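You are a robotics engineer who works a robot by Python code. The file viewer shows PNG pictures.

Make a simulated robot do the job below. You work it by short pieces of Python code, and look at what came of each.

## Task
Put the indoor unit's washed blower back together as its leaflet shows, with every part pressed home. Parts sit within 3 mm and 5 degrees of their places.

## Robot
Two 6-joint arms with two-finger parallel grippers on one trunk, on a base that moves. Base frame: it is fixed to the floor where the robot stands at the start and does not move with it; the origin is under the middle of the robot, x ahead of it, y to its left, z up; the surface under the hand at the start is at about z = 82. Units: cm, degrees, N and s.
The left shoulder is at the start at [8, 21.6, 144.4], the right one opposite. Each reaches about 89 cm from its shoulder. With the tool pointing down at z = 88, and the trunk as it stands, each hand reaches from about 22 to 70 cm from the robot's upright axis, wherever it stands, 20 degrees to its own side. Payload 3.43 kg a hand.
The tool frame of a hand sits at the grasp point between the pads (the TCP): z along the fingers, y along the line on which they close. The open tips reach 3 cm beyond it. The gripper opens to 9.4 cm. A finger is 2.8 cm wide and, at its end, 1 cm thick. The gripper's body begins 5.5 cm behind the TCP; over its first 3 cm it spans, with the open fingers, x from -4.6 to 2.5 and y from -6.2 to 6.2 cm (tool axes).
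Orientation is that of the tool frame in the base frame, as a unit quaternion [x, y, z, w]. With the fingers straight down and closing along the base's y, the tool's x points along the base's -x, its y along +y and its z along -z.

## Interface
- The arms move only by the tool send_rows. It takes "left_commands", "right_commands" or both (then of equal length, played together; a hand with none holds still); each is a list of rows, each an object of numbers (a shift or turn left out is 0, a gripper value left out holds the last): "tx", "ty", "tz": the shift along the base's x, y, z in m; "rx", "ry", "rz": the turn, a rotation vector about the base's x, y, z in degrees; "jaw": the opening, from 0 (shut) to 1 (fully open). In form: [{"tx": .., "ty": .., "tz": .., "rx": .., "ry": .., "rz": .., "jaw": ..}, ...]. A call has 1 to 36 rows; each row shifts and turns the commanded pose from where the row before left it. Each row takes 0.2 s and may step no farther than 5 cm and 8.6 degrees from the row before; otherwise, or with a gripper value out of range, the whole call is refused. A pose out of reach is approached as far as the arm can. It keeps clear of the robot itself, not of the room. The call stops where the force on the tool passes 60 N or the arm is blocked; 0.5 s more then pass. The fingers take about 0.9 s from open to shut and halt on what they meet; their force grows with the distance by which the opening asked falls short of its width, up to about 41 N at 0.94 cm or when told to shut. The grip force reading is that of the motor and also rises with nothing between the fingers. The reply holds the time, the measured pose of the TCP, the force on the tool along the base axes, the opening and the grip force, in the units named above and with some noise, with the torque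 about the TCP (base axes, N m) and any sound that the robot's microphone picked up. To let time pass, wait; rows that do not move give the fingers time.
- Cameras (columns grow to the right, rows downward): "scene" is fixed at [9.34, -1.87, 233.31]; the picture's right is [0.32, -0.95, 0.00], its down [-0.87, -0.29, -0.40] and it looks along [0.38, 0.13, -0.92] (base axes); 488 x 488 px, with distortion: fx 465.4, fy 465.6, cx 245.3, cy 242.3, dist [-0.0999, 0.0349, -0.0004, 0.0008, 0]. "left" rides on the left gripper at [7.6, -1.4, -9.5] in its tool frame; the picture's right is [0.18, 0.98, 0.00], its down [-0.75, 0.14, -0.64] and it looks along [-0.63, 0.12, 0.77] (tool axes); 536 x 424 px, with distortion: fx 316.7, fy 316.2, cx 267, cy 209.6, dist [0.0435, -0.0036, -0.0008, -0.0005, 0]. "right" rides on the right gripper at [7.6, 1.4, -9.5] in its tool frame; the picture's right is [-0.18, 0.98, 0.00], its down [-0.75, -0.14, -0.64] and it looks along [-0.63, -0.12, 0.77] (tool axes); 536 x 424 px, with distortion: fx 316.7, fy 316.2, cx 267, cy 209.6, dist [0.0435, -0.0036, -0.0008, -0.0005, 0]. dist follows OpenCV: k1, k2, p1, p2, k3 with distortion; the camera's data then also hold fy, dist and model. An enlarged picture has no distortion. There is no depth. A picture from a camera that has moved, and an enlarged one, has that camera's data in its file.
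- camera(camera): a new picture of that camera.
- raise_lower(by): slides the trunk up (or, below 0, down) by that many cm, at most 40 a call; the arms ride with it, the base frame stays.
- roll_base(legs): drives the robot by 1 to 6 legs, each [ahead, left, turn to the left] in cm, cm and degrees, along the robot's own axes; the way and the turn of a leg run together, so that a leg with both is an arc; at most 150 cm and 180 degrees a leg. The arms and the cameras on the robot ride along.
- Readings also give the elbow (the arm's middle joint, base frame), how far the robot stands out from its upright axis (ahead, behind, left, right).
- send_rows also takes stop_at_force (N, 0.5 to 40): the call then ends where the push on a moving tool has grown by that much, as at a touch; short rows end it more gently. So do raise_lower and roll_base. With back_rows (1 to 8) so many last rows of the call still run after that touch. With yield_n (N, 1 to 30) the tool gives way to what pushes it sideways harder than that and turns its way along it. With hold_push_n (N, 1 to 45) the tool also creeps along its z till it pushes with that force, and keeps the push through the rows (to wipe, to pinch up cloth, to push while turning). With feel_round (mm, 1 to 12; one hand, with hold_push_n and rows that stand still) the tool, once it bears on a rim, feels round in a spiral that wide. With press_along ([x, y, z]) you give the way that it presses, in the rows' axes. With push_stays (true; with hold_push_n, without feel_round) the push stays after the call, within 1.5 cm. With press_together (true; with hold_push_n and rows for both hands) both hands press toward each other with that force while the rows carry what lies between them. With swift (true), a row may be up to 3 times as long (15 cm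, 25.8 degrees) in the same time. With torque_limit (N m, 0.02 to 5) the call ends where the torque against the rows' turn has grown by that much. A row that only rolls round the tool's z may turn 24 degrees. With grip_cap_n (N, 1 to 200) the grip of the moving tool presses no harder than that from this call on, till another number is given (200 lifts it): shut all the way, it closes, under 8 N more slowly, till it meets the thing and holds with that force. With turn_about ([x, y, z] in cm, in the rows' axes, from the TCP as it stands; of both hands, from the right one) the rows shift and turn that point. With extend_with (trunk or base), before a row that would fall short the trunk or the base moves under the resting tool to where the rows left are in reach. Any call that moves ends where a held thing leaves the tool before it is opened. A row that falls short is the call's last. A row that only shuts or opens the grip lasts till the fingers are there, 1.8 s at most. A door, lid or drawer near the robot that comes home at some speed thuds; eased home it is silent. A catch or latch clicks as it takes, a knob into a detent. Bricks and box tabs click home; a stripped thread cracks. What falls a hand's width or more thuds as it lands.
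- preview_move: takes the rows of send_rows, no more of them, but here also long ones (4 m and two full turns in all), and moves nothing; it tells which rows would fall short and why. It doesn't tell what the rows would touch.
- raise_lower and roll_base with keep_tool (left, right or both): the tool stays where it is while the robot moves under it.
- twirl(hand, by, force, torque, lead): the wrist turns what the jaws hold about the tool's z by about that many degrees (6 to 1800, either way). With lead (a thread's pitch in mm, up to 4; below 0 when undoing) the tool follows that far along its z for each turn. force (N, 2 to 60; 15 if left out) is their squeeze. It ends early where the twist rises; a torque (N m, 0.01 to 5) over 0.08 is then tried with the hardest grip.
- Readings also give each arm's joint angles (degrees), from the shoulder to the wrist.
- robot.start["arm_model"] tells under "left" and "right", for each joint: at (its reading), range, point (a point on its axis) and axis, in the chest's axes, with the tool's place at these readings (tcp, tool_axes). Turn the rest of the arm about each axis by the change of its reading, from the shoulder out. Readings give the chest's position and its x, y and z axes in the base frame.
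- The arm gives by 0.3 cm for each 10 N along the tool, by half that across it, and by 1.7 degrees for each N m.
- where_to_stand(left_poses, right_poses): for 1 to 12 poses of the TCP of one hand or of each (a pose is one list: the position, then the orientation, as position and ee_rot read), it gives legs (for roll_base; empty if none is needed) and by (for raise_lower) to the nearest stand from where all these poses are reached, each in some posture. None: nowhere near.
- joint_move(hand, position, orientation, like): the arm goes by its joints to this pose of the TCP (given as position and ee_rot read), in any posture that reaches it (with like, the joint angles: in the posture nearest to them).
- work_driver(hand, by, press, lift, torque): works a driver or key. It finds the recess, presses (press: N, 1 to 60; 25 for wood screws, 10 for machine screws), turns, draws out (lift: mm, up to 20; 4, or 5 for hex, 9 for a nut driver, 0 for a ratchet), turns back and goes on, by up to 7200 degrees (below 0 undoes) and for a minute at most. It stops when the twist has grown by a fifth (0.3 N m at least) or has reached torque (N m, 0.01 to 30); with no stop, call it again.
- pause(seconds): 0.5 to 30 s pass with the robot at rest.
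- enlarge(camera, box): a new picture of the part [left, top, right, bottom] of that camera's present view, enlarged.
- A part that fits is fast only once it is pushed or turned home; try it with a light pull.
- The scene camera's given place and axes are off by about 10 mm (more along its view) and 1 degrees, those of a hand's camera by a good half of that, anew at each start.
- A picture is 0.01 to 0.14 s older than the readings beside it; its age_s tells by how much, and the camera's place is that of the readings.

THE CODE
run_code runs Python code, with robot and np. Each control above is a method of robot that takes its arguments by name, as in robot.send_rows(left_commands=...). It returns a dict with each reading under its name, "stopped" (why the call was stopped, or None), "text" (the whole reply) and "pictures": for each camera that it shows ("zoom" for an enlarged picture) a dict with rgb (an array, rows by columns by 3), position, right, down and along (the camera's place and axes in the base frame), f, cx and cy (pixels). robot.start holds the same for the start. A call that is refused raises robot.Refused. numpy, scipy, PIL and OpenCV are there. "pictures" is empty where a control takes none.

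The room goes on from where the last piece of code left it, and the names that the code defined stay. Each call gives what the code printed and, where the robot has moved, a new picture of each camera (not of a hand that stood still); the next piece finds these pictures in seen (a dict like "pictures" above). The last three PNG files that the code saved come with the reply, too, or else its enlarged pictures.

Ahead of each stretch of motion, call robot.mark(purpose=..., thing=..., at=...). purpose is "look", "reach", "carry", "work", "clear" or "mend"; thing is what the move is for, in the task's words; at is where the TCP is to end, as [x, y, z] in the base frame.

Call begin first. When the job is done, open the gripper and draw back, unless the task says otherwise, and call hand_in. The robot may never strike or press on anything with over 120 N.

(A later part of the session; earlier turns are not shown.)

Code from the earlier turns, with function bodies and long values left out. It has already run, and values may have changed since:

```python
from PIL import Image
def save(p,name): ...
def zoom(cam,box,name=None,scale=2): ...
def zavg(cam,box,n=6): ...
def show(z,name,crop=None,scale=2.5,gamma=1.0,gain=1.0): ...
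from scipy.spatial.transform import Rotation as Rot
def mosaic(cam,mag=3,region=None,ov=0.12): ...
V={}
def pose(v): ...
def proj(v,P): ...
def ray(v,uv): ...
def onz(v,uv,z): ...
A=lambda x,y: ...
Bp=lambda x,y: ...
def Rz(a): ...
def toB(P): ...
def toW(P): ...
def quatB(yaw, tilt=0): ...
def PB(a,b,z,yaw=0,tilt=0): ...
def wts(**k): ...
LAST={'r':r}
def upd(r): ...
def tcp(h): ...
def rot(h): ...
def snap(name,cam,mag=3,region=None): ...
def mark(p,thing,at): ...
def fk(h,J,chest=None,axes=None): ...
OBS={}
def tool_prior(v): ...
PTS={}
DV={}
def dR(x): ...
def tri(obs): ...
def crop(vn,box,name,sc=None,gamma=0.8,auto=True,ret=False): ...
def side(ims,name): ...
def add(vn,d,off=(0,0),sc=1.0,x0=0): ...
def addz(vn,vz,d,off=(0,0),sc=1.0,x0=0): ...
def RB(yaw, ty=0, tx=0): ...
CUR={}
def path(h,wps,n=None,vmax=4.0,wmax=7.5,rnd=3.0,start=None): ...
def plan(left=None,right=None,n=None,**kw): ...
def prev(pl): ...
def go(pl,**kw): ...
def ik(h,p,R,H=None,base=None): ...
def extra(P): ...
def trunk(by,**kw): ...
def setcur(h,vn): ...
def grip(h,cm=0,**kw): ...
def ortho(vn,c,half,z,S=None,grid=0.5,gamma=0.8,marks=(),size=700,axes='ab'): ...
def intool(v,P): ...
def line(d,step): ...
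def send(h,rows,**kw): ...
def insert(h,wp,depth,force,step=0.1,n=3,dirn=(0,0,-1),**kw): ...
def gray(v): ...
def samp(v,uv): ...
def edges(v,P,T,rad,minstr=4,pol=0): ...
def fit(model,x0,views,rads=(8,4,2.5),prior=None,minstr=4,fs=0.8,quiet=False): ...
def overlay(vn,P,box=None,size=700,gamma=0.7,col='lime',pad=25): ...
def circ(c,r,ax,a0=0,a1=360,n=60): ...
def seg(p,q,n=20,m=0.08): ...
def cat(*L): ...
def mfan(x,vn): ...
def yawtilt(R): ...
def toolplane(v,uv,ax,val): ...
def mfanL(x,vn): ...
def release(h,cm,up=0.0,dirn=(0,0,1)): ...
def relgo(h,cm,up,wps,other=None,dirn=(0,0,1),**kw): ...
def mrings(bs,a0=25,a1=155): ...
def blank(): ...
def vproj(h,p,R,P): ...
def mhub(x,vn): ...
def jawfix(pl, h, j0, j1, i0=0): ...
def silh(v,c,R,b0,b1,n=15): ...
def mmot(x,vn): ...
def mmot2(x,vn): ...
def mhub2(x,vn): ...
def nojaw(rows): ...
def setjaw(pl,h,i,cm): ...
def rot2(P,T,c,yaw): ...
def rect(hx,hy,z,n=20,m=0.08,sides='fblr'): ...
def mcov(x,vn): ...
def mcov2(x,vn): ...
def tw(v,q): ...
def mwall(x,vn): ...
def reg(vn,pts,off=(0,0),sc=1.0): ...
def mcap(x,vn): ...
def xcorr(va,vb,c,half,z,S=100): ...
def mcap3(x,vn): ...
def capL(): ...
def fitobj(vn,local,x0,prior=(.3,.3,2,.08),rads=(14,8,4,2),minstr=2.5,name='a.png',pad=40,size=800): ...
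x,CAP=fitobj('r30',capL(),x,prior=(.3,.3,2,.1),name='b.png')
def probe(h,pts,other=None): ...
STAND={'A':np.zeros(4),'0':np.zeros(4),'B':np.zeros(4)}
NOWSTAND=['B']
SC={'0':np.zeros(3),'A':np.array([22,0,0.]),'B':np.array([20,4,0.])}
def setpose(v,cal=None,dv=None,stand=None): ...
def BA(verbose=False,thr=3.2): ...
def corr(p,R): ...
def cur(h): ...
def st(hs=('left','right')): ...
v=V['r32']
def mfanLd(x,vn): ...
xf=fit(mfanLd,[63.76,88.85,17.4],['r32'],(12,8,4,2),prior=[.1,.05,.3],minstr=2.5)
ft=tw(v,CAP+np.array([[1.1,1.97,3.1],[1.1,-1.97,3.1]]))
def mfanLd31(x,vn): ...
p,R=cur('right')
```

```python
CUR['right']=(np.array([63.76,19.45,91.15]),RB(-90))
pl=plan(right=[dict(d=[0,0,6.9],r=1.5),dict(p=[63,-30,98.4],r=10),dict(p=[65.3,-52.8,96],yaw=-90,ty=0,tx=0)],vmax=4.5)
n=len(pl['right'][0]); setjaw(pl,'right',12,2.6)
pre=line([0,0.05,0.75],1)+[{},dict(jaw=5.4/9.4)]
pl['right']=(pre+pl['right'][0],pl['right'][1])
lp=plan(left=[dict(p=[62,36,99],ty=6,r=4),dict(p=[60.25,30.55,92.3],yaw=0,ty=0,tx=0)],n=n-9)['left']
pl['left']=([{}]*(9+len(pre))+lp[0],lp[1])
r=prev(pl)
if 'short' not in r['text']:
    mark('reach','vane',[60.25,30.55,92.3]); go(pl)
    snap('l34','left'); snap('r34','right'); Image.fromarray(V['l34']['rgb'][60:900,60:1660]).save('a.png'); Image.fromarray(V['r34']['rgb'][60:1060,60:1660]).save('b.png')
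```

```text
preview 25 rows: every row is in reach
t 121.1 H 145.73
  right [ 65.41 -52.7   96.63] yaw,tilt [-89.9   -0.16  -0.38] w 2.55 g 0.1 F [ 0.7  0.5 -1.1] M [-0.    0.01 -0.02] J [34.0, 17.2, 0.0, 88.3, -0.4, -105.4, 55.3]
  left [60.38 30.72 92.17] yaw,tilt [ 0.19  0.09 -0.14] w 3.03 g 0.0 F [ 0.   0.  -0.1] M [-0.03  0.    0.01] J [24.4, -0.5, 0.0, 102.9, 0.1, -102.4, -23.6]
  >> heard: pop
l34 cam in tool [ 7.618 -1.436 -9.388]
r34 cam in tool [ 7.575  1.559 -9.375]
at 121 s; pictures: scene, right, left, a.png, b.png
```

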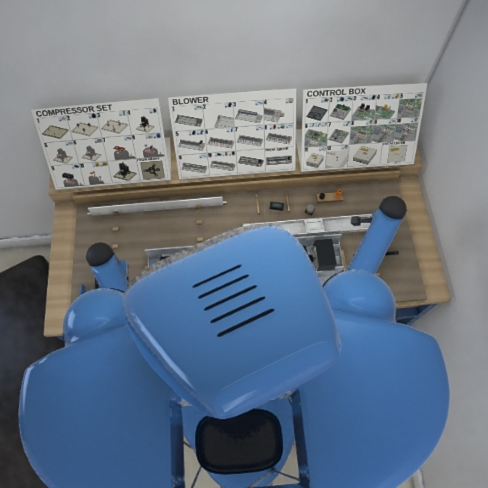

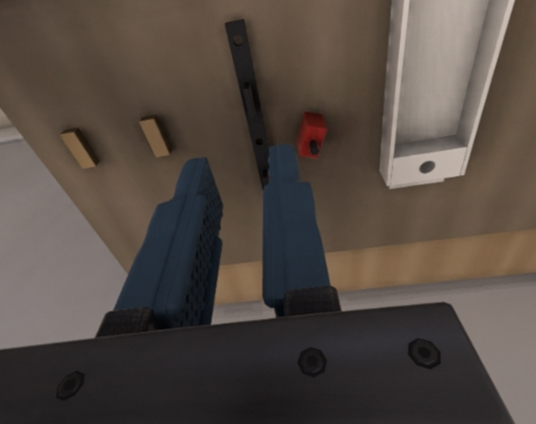

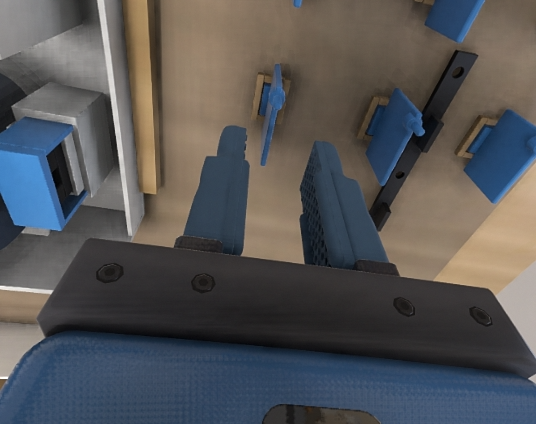

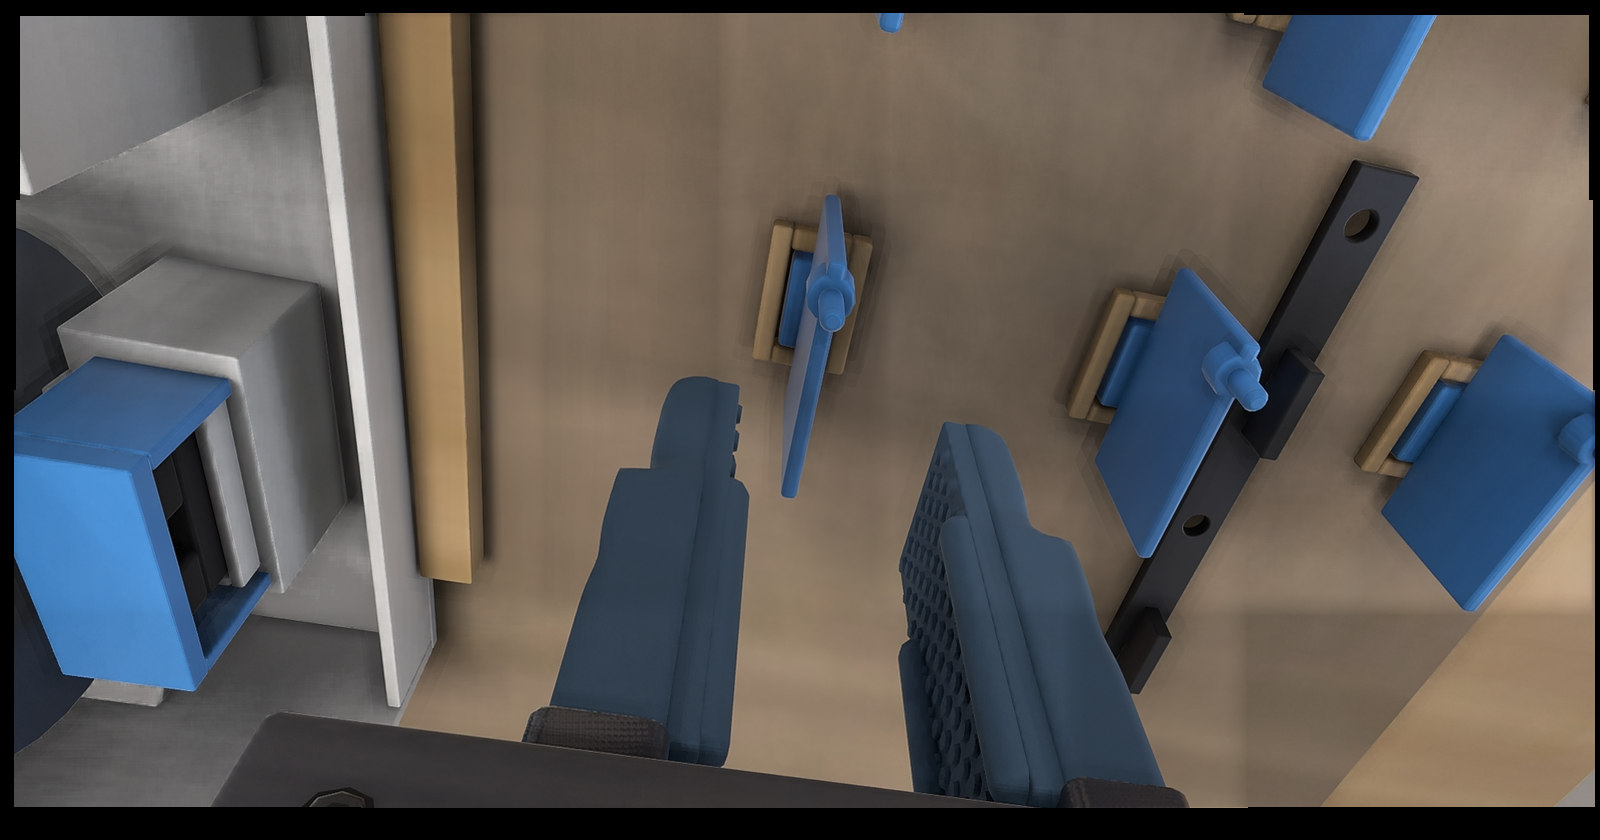

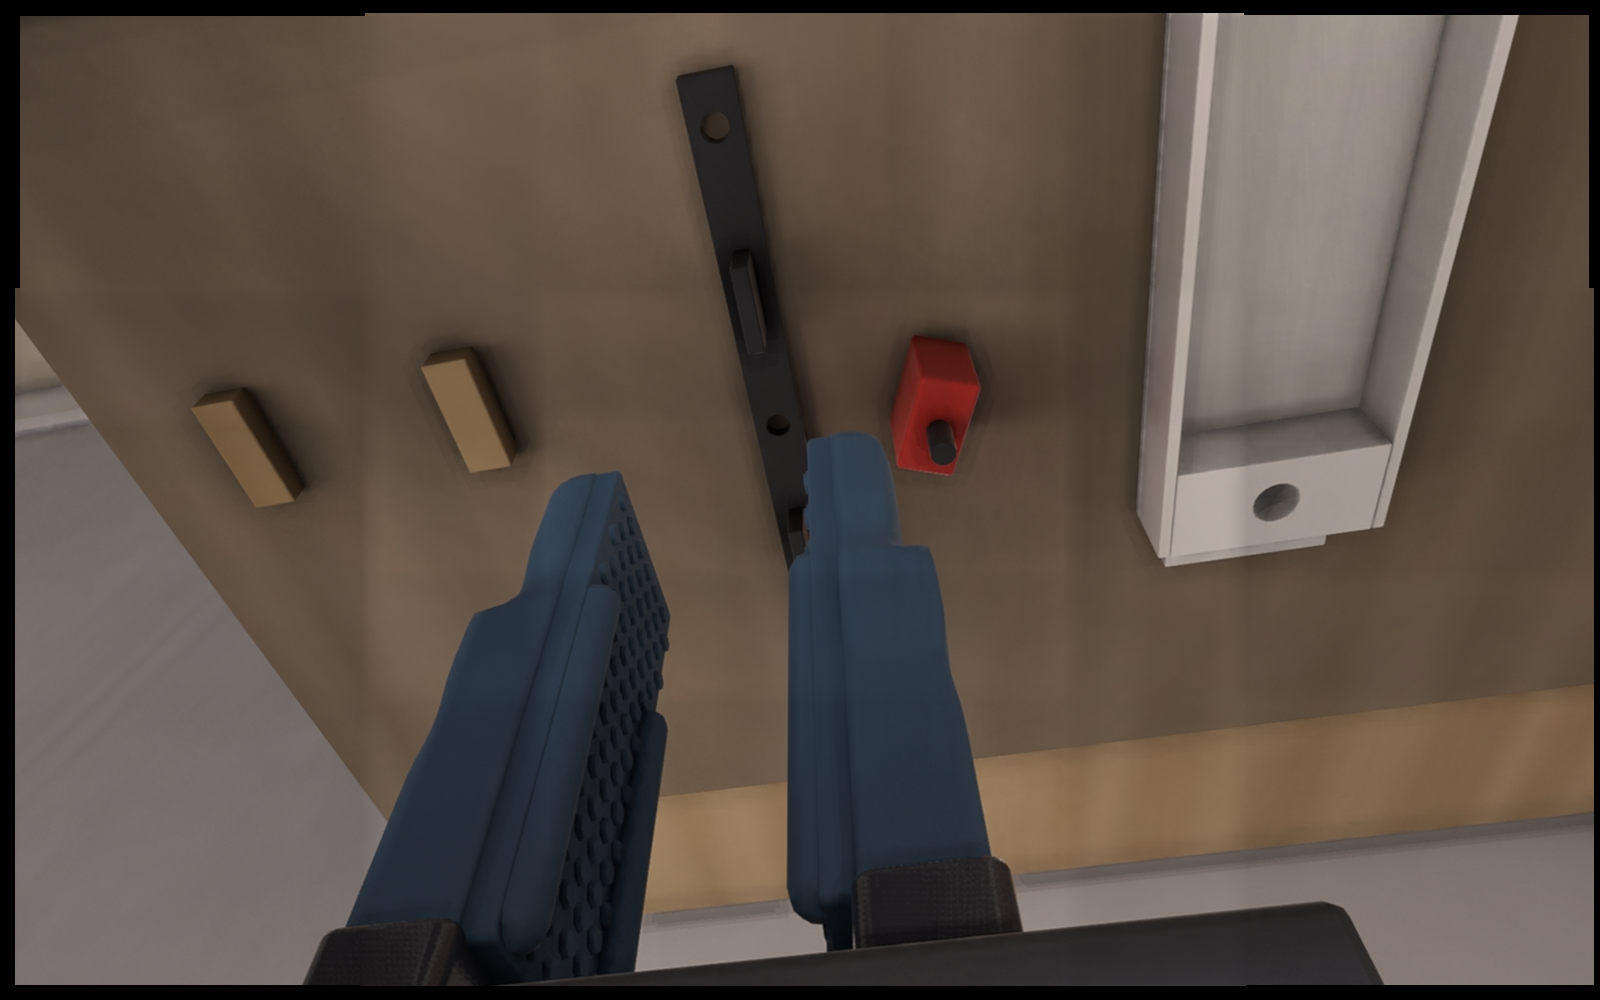

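```python
add('l34',dict(pedFL=(239,358),pedBL=(282,592),pedFR=(57,327),pedFLlow=(319,285),pedFRlow=(167,255),l1h2=(1196,525),l1h1=(1361,226),vbk3=(790,496),vbk1=(1471,610),stripLB=(471,583),v3holdB=(753,358)),(60,60))
add('s0',dict(l1h1=(384,840)),(300,1100))
add('r34',dict(l2h1=(715,127),l2h2=(778,425),panRh=(1276,502),panRcB=(1384,526),panRcF=(1160,557),swTop=(942,452)),(60,60))
names=BA(); print(DV['l34'],DV['r34'])
def capL2():
    hx,hy,h,t=2.26,1.1,3.1,0.3
    L=[rect(hx,hy,0,20),seg([-hx+t,hy,-0.5],[hx-t,hy,-0.5],20),seg([-hx,-hy,-h],[-hx,hy,-h],20),seg([-hx,-hy,-h],[-hx,-hy,0],14)]
    for s_ in (1,-1): L+=[seg([s_*hx,hy,-h],[s_*hx,hy,-.5],14),seg([s_*(hx-t),hy,-h],[s_*(hx-t),hy,-.5],14)]
    return cat(*L)
x,q=fitobj('l34',capL2(),[63.76,19.2,0,90.1],prior=(.3,.3,2,.2),pad=60)
```

```text
left [ 0.191 -0.446 -0.734  0.072 -0.134 -0.199] +- [0.05 0.03 0.11 0.1  0.13 0.06]
right [ 0.209  0.939  0.76  -0.26  -0.347 -0.427] +- [0.03 0.02 0.11 0.06 0.07 0.05]
scene [ 0.549 -0.278 -0.748  0.232 -0.067  0.707] +- [0.26 0.3  0.18 0.1  0.1  0.05]
finger [1.378 0.049 2.994] cost 118.5 455 stands {'A': array([0., 0., 0., 0.]), '0': array([ 0.029,  0.081,  0.029, -0.001]), 'B': array([ 0.102, -0.357,  0.022, -0.065]), 'C': array([ 0.066, -0.161,  0.014,  0.075])}
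  res r31 panLeB [2.  2.7]
[-0.042  0.037  0.028  0.022  0.028 -0.013] [ 0.019  0.031 -0.045  0.011  0.004 -0.015]
fit [63.765 19.253  0.017 90.32 ] n {'l34': 80} med 0.17
 in tool [ -3.362 -11.608   1.881] tool [60.371 30.856 92.174] [ 0.144  0.091 -0.104]
at 121 s; pictures: a.png
```

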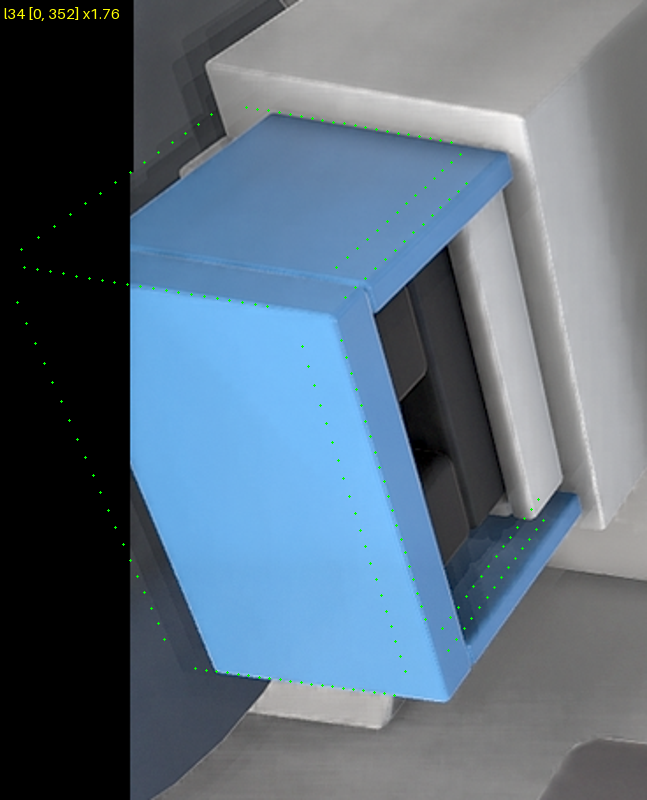

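```python
x,q=fitobj('l34',capL2(),[63.76,19.62,0,90.1],prior=(.3,.3,2,.05),pad=60)
setcur('left','l34')
pl=plan(left=[dict(p=[61,28,95.5],yaw=-45,r=3),dict(p=[x[0],x[1]+0.15,94.6],yaw=-90,ty=0,tx=0)]); setjaw(pl,'left',1,5.8)
r=prev(pl)
if 'short' not in r['text'] and abs(x[1]-19.6)<0.3:
    mark('mend','bearing cap',[x[0],x[1]+0.15,91.1]); go(pl)
    snap('l35','left'); Image.fromarray(V['l35']['rgb'][60:900,60:1660]).save('b.png')
```

```text
fit [63.791 19.559  0.141 90.276] n {'l34': 155} med 0.45
 in tool [ -3.389 -11.303   1.925] tool [60.371 30.856 92.174] [ 0.144  0.091 -0.104]
preview 17 rows: every row is in reach
t 124.8 H 145.73
  left [63.78 19.61 94.49] yaw,tilt [-90.2    0.13   0.22] w 5.85 g 0.2 F [-0.2  0.1 -0.2] M [-0.01  0.    0.04] J [5.0, 0.8, 0.0, 105.8, -0.3, -106.2, -94.8]
l35 cam in tool [ 7.555 -1.361 -9.454]
at 125 s; pictures: scene, left, a.png, b.png
```

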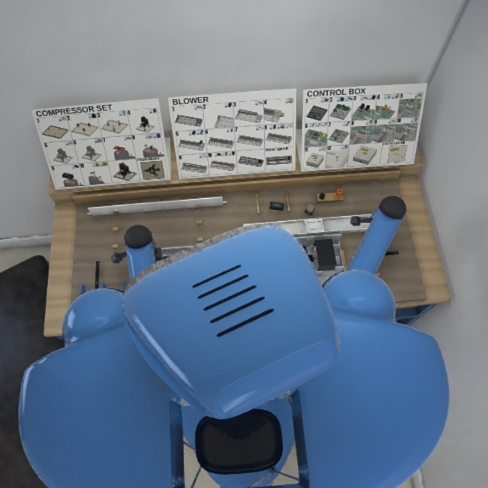

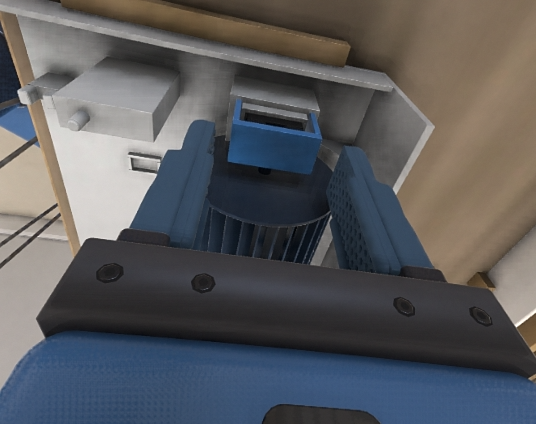

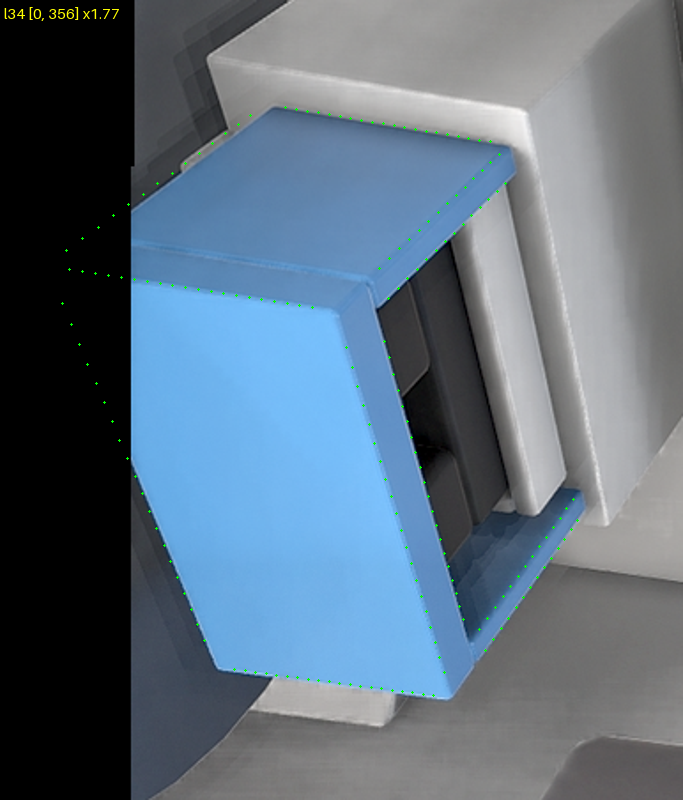

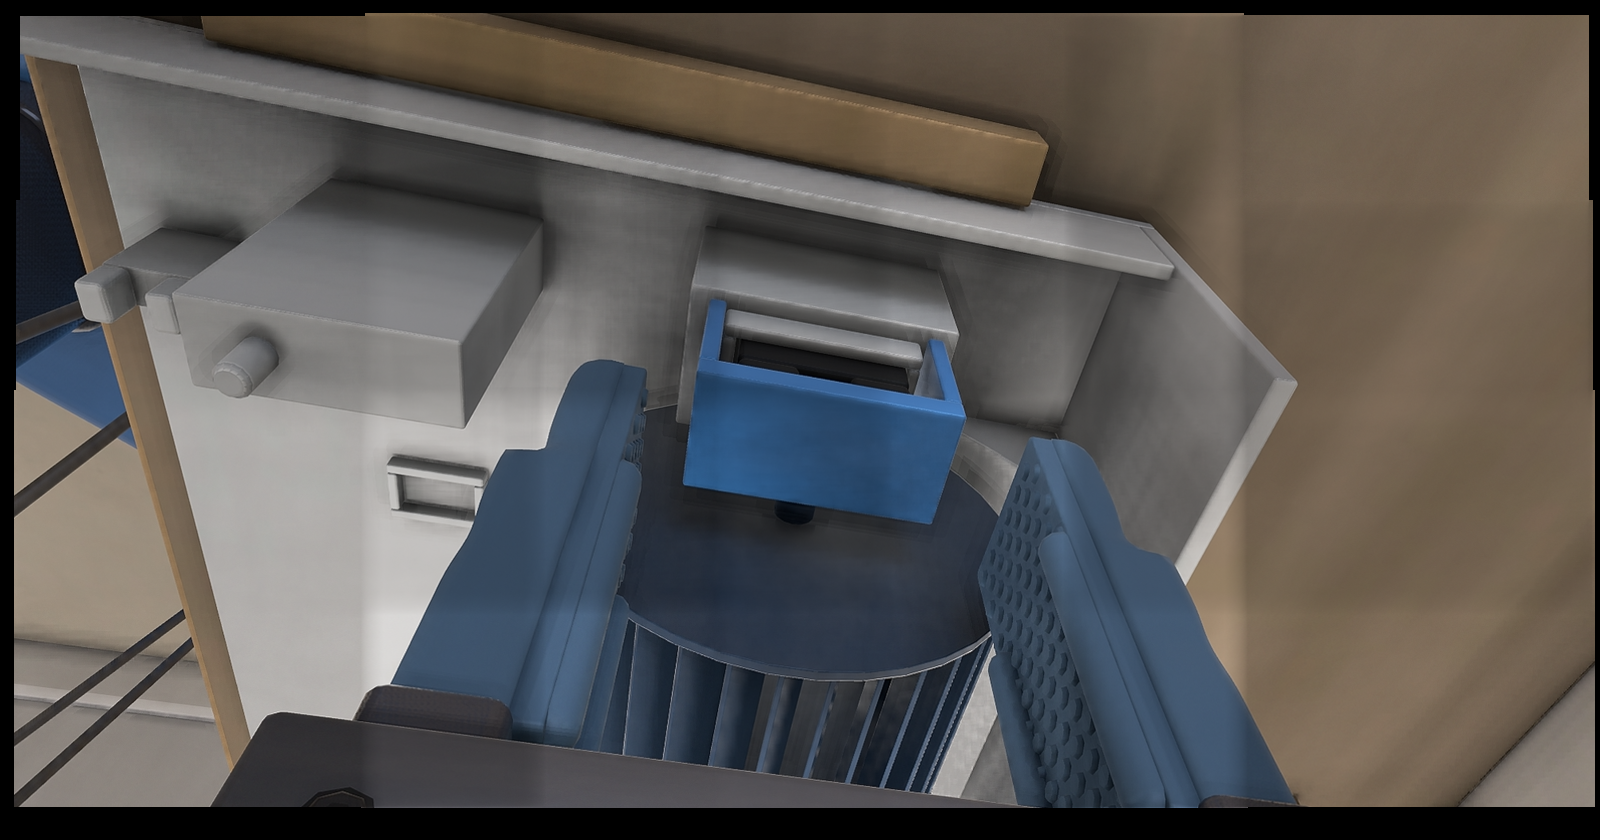

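```python
add('l35',dict(pedFL=(694,291),pedBL=(959,334),postLBL=(460,342),postLBR=(465,428),postLFL=(172,293),pinL=(230,379),wallTLb=(1298,383),pedFR=(677,421),pedFLlow=(707,227)),(60,60))
names=BA(); print(DV['l35'])
def mc(x,vn):
    hx,hy,h,t=2.26,1.1,x[4],0.3
    L=[rect(hx,hy,0,20),seg([-hx+t,hy,-0.5],[hx-t,hy,-0.5],20)]
    if vn=='l34': L+=[seg([-hx,-hy,-h],[-hx,hy,-h],20)]
    for s_ in (1,-1): L+=[seg([s_*hx,hy,-h],[s_*hx,hy,-.5],14),seg([s_*(hx-t),hy,-h],[s_*(hx-t),hy,-.5],14),seg([s_*hx,hy,-h],[s_*(hx-t),hy,-h],8,.25)]
    P,T=rot2(*cat(*L),x[:2],x[2]); return P+[0,0,x[3]],T
x=fit(mc,[63.78,19.56,0,90.2,3.15],['l34','l35'],(8,4,2),minstr=2.5)
xf=fit(lambda x,vn:cat(circ([x[0],x[2],x[1]],4.6,'b',-20,130,n=100),circ([x[0],x[2]-.2,x[1]],4.6,'b',60,130,n=40)),[63.76,88.8,17.35],['l35'],(12,8,4,2),prior=[.1,.05,.3],minstr=2.5)
overlay('l35',mc(x,'l35')[0],pad=60).save('a.png')
setcur('left','l35'); print(cur('left')[0])
go(plan(left=[dict(p=[x[0],x[1]+0.1,x[3]+1.1],yaw=-90,ty=0,tx=0)])); grip('left',0)
snap('l36','left'); Image.fromarray(V['l36']['rgb'][60:900,60:1660]).save('b.png')
```

```text
left [ 0.192 -0.44  -0.746  0.091 -0.107 -0.178] +- [0.04 0.03 0.11 0.09 0.12 0.06]
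right [ 0.21   0.941  0.756 -0.253 -0.35  -0.431] +- [0.03 0.02 0.11 0.06 0.07 0.05]
scene [ 0.532 -0.252 -0.76   0.222 -0.074  0.705] +- [0.26 0.3  0.18 0.1  0.1  0.05]
finger [1.379 0.051 2.995] cost 127.4 473 stands {'A': array([0., 0., 0., 0.]), '0': array([0.032, 0.079, 0.029, 0.   ]), 'B': array([ 0.109, -0.375,  0.026, -0.046]), 'C': array([ 0.058, -0.133,  0.009,  0.066])}
  res l35 pedFL [-1. -6.]
[-0.01   0.071 -0.04   0.018  0.001 -0.021]
fit [63.801 19.548  0.078 90.268  3.109] n {'l34': 164, 'l35': 152} med 0.46
fit [63.966 88.567 17.056] n {'l35': 78} med 1.03
[63.82  19.69  94.444]
t 125.8 H 145.73
  left [63.92 19.64 91.44] yaw,tilt [-90.05  -0.25  -0.03] w 5.85 g 0.0 F [-0.1  0.2  0.7] M [0. 0. 0.] J [5.3, 0.6, 0.0, 100.4, 0.1, -101.3, -94.9]
t 127.1 H 145.73
  left [63.87 19.66 91.4 ] yaw,tilt [-89.7   -0.35  -0.09] w 4.45 g 41.0 F [-0.1  0.   0.1] M [-0.02 -0.   -0.01] J [5.5, 0.6, 0.0, 100.4, 0.1, -101.2, -94.7]
l36 cam in tool [ 7.634 -1.44  -9.423]
at 127 s; pictures: scene, left, a.png, b.png
```

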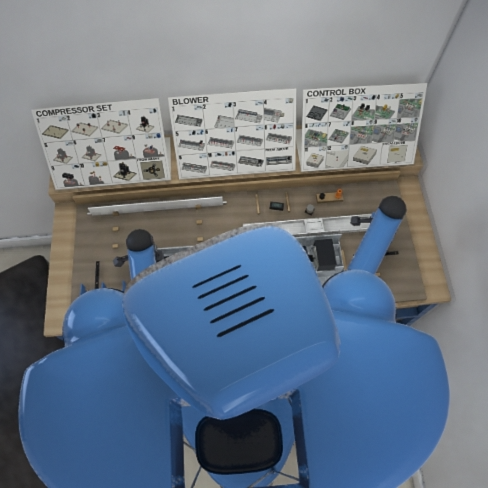

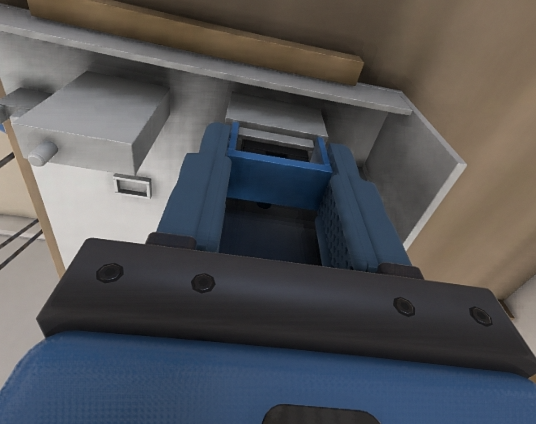

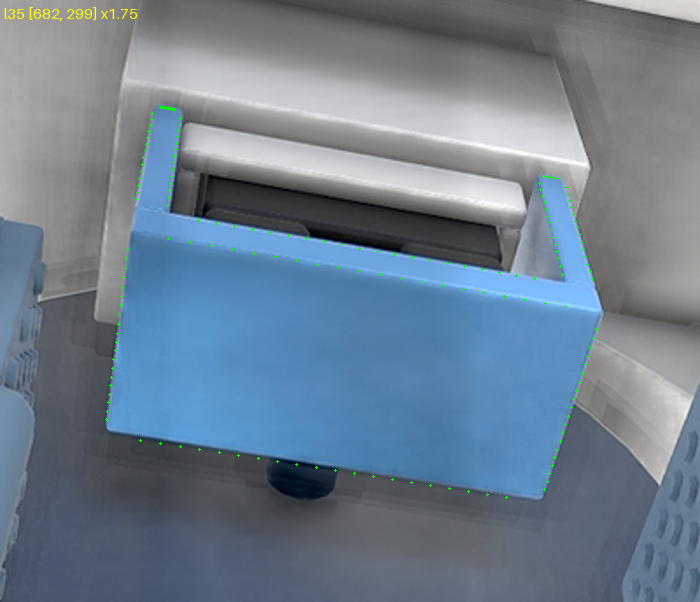

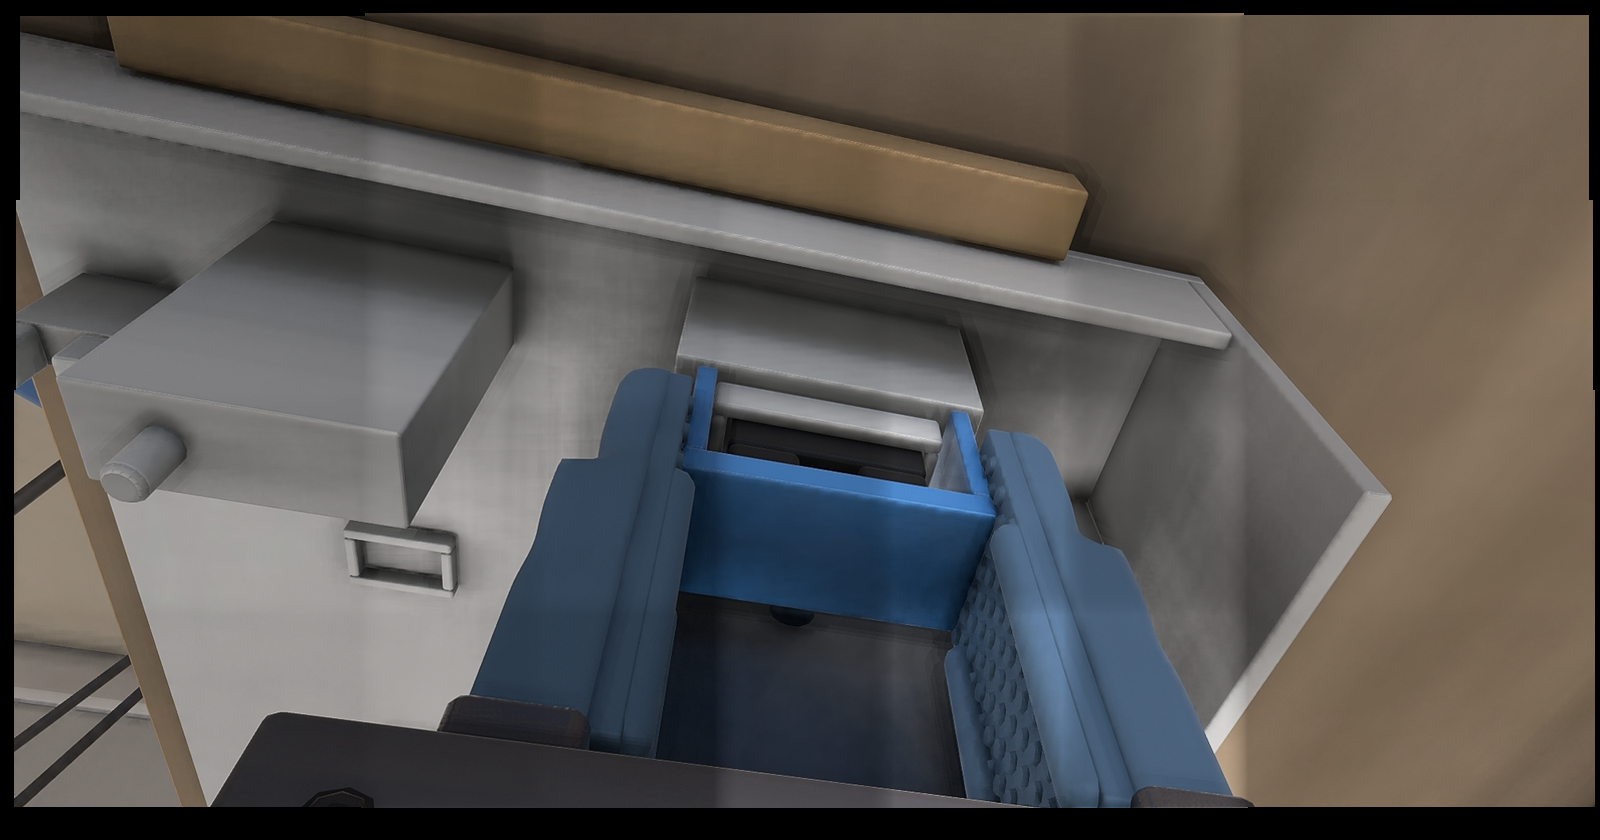

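```python
OBS.pop(('l35','pedFL'))
r=send('left',line([-0.03,-0.2,0.3],0.2)+line([0,-0.17,0.05],0.2)+[{}])
snap('l37','left'); Image.fromarray(V['l37']['rgb'][60:900,60:1660]).save('a.png')
```

```text
t 128.0 H 145.73
  left [63.94 19.32 91.79] yaw,tilt [-89.7   -0.35  -0.09] w 4.45 g 40.5 F [-1.7 -0.3  0.6] M [0.02 0.01 0.  ] J [4.9, 0.6, 0.0, 101.1, 0.1, -102.0, -94.1]
l37 cam in tool [ 7.564 -1.406 -9.323]
at 128 s; pictures: scene, left, a.png
```

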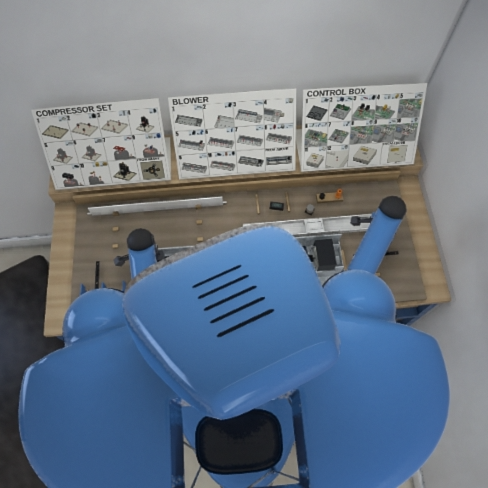

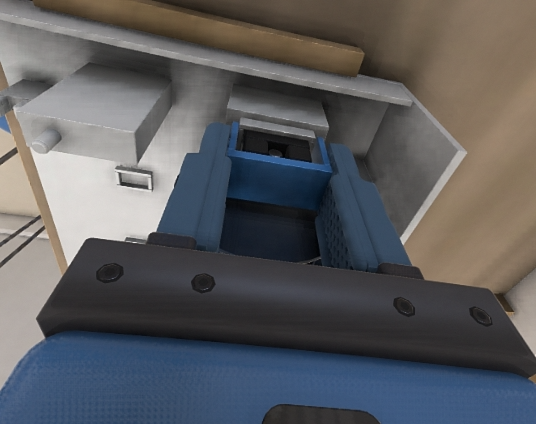

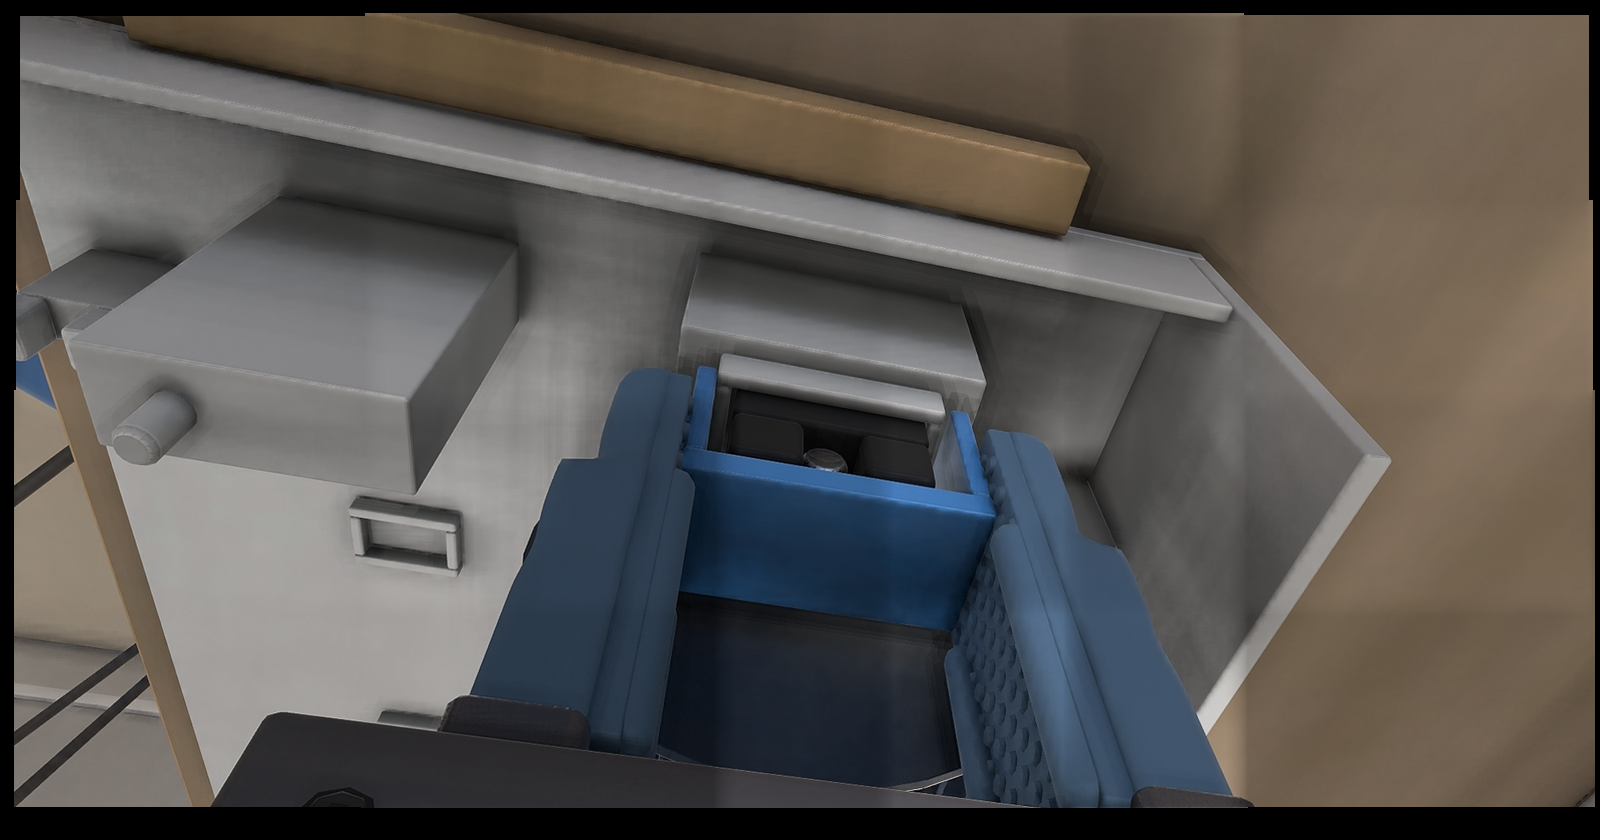

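```python
add('l37',dict(pedFL=(682,323),pedBL=(986,383),postLBL=(407,399),postLBR=(416,494),postLFL=(70,341),pinL=(134,443),wallTLb=(1392,460),pedFLlow=(702,253)),(60,60))
add('l36',dict(pedFL=(677,355),pedBL=(983,413),postLBL=(399,433),postLBR=(408,527),postLFL=(57,376),pinL=(124,482),wallTLb=(1393,497),pedFLlow=(697,279)),(60,60))
names=BA(); print(DV['l37'],DV['l36'])
def capL3():
    hx,hy,h,t=2.26,1.1,3.11,0.3
    L=[rect(hx,hy,0,20,sides='lr'),seg([-hx+t,hy,-0.5],[hx-t,hy,-0.5],20)]
    for s_ in (1,-1): L+=[seg([s_*(hx-t),hy,-h],[s_*(hx-t),hy,-.5],14),seg([s_*hx,hy,-h],[s_*(hx-t),hy,-h],8,.25)]
    return cat(*L)
x6,_=fitobj('l36',capL3(),[63.8,19.55,0,90.2],prior=(.3,.3,2,.15),name=None)
x,q=fitobj('l37',capL3(),[63.8,19.2,0,90.55],prior=(.3,.3,2,.15))
print(toB(PTS['pedFL']),toB(PTS['pedBL']),toB(PTS['pinL']))
if abs(x[1]-19.2)<0.2:
    r=send('left',line([0,19.2-x[1],-0.1],1)+line([0,0,-1.3],0.15)+[{},{}],stop_at_force=16)
```

```text
left [ 0.195 -0.438 -0.754  0.106 -0.089 -0.16 ] +- [0.04 0.03 0.11 0.09 0.11 0.06]
right [ 0.211  0.944  0.758 -0.248 -0.356 -0.429] +- [0.03 0.02 0.11 0.06 0.07 0.05]
scene [ 0.517 -0.244 -0.782  0.22  -0.082  0.703] +- [0.26 0.3  0.18 0.1  0.1  0.05]
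finger [1.38  0.053 2.998] cost 133.8 503 stands {'A': array([0., 0., 0., 0.]), '0': array([0.036, 0.078, 0.028, 0.001]), 'B': array([ 0.13 , -0.407,  0.025, -0.015]), 'C': array([ 0.026, -0.119,  0.008,  0.066])}
  res r32 postLFL [1.7 5. ]
[-0.105  0.037  0.016  0.003 -0.006 -0.043] [-0.025  0.041 -0.026  0.021  0.015 -0.007]
fit [63.837 19.603  0.329 90.167] n {'l36': 96} med 0.28
 in tool [-0.13   0.006  1.197] tool [63.835 19.737 91.364] [-89.831  -0.203  -0.152]
fit [63.84  19.282  0.366 90.581] n {'l37': 95} med 0.32
 in tool [-0.127  0.005  1.194] tool [63.841 19.412 91.775] [-89.82   -0.288  -0.141]
[61.186 20.799 87.027] [66.331 20.79  87.036] [54.558 19.535 91.015]
t 130.6 H 145.64
  left [63.8  19.2  91.39] yaw,tilt [-89.64   0.     0.  ] w 4.45 g 41.0 F [-0.5  2.8  0.1] M [ 0.01  0.03 -0.03] J [4.7, 0.3, 0.0, 100.7, 0.0, -101.0, -93.9]
  >> heard: snap
  >> stopped in row 10 (left hand): the force on the tool changed by as much as was asked; the commanded pose now lies on the row's line, as far along as the tool got
at 131 s; pictures: scene, left, a.png
```

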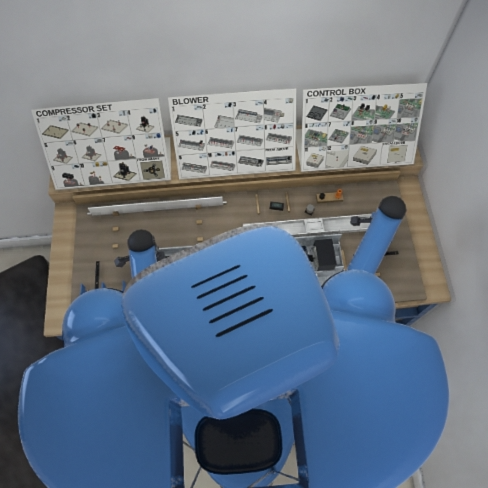

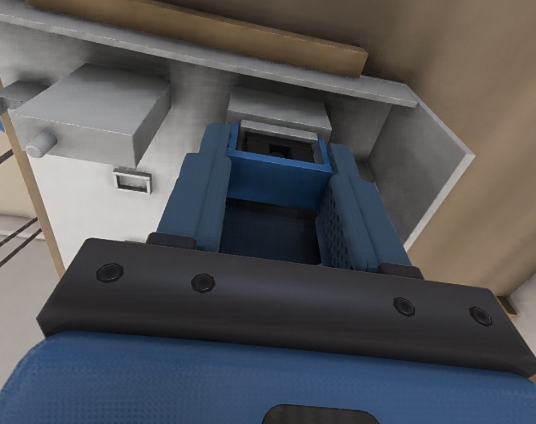

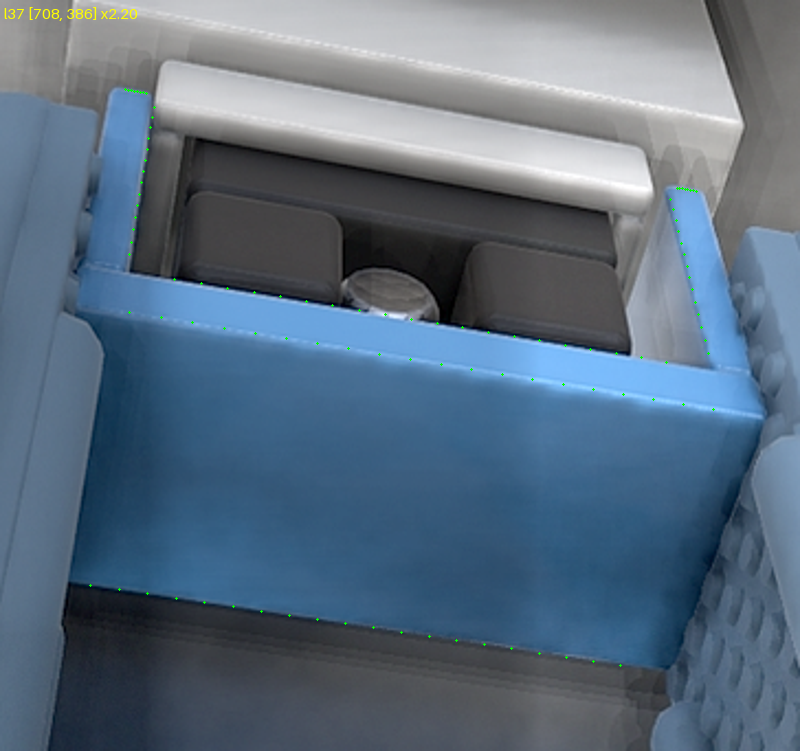

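```python
OBS.pop(('r32','postLFL'))
snap('l38','left'); 
u={k:proj(V['l38'],PTS[k]) for k in()} 
setpose(V['l38']); x,q=fitobj('l38',capL3(),[63.8,19.15,0,90.17],prior=(.3,.3,2,.15),name=None)
pedL=cat(seg([-2.57,1.43,0],[2.57,1.43,0],30),seg([-2.57,1.43,-3.6],[-2.57,1.43,0],15),seg([2.57,1.43,-3.6],[2.57,1.43,0],15),seg([-1.9,1.1,.8],[1.9,1.1,.8],0+1))
xp,_=fitobj('l38',pedL,[63.76,19.365,0,87.03],prior=(.3,.3,.2,.05),name=None,minstr=1.5); print('cap minus pedestal',x-xp)
# vane model
def vaneL(q,side):
    hl,ht,h,pa,pr,ph,br,bt,bb=q
    L=[seg([-hl+1.1,side*ht,0],[hl,side*ht,0],20),seg([-hl+1.1,-side*ht,0],[hl,-side*ht,0],20),seg([hl,side*ht,0],[hl,side*ht,-h],20),seg([-hl,side*ht,-h],[hl,side*ht,-h],20),
       seg([-hl,-side*ht,-0.3],[-hl,-side*ht,-h],20),circ([pa,0,ph],pr,'z',n=24)]
    return cat(*L)
VP=[(59.8,44.55),(59.8,37.55),(59.8,30.55),(52.3,44.55),(52.3,37.55),(52.3,30.55)]
def mv(x,vn):
    q=x[3:12]; L=[]
    for i in {'s0':range(6),'l34':(0,1,2),'l5':(2,),'l0':(2,)}[vn]:
        P,T=vaneL(q,-1); L.append((P+[VP[i][0]+x[0],VP[i][1]+x[1],x[2]],T))
    return cat(*L)
xv=fit(mv,[0,0,87.4,2.2,0.14,3.7,-1.65,0.2,0.9,0.4,0,0],['s0','l34','l5'],(8,5,3,2),minstr=2.5)
side([overlay('l34',mv(xv,'l34')[0],box=[780,220,1660,700],size=1300)],'a.png')
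```

```text
l38 cam in tool [ 7.963 -1.384 -9.5  ]
fit [63.816 19.148  0.289 90.204] n {'l38': 97} med 0.34
 in tool [-0.123  0.011  1.189] tool [63.804 19.272 91.393] [-89.742   0.033  -0.022]
fit [63.784 19.365  0.295 87.208] n {'l38': 61} med 0.13
 in tool [ 0.095 -0.022  4.185] tool [63.804 19.272 91.393] [-89.742   0.033  -0.022]
cap minus pedestal [ 0.032 -0.217 -0.006  2.996]
fit [-0.002  0.063 87.273  2.18   0.124  3.68  -1.619  0.129  1.035  0.4    0.     0.   ] n {'s0': 712, 'l34': 168, 'l5': 77} med 0.43
at 131 s; pictures: a.png
```

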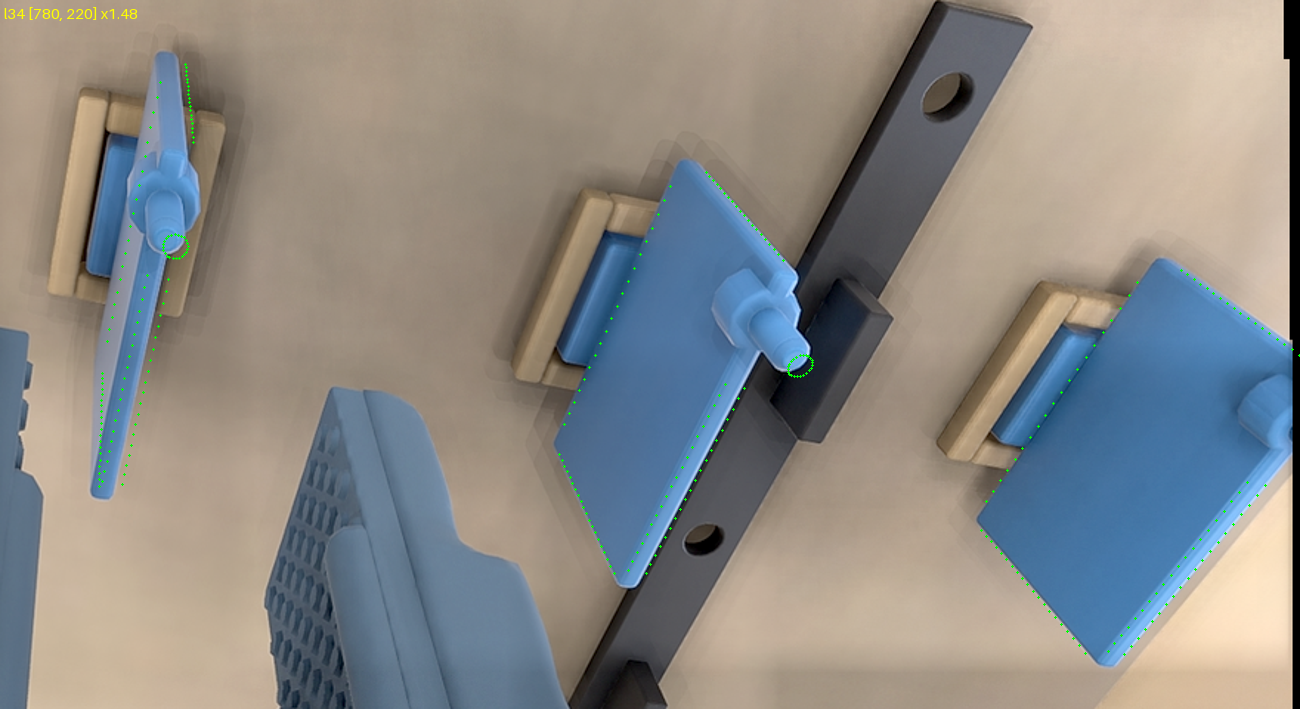

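```python
def mv(x,vn):
    q=x[3:12]; L=[]
    for i in {'l34':(0,1,2),'l5':(2,),'l0':(2,),'l1':(0,)}[vn]:
        P,T=vaneL(q,-1); L.append((P+[VP[i][0]+x[0],VP[i][1]+x[1],x[2]],T))
    return cat(*L)
xv=fit(mv,[0,-0.03,87.35,2.2,0.14,3.7,-1.65,0.2,0.85,0.4,0,0],['l34','l5','l0','l1'],(6,4,3,2),minstr=2.5)
side([overlay('l34',mv(xv,'l34')[0],box=[780,220,1660,700],size=1300)],'a.png')
CUR['left']=(np.array([63.8,19.27,91.39]),RB(-89.75))
pl=plan(left=[dict(d=[0,0.3,3.6],r=1.2),dict(p=[61,28,95],yaw=-35,r=3),dict(p=[60.25,30.55,91.6],yaw=0,ty=0,tx=0)]); setjaw(pl,'left',6,2.4)
pl['left']=([dict(jaw=5.4/9.4)]+pl['left'][0],pl['left'][1])
r=prev(pl)
if 'short' not in r['text']:
    mark('reach','vane',[60.25,30.55,88.4]); go(pl); snap('l39','left'); Image.fromarray(V['l39']['rgb'][60:900,60:1660]).save('b.png')
```

```text
fit [-0.078 -0.061 87.365  2.174  0.15   3.573 -1.613  0.205  0.845  0.4    0.     0.   ] n {'l34': 293, 'l5': 80, 'l0': 79, 'l1': 39} med 0.3
preview 18 rows: every row is in reach
t 135.0 H 145.69
  left [60.16 30.46 91.53] yaw,tilt [-0.17  0.    0.  ] w 2.36 g 0.1 F [ 0.2  0.  -0.3] M [-0.01 -0.   -0.02] J [23.8, -1.0, 0.0, 102.4, 0.1, -101.4, -23.5]
l39 cam in tool [ 7.56  -1.468 -9.47 ]
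at 135 s; pictures: scene, left, a.png, b.png
```

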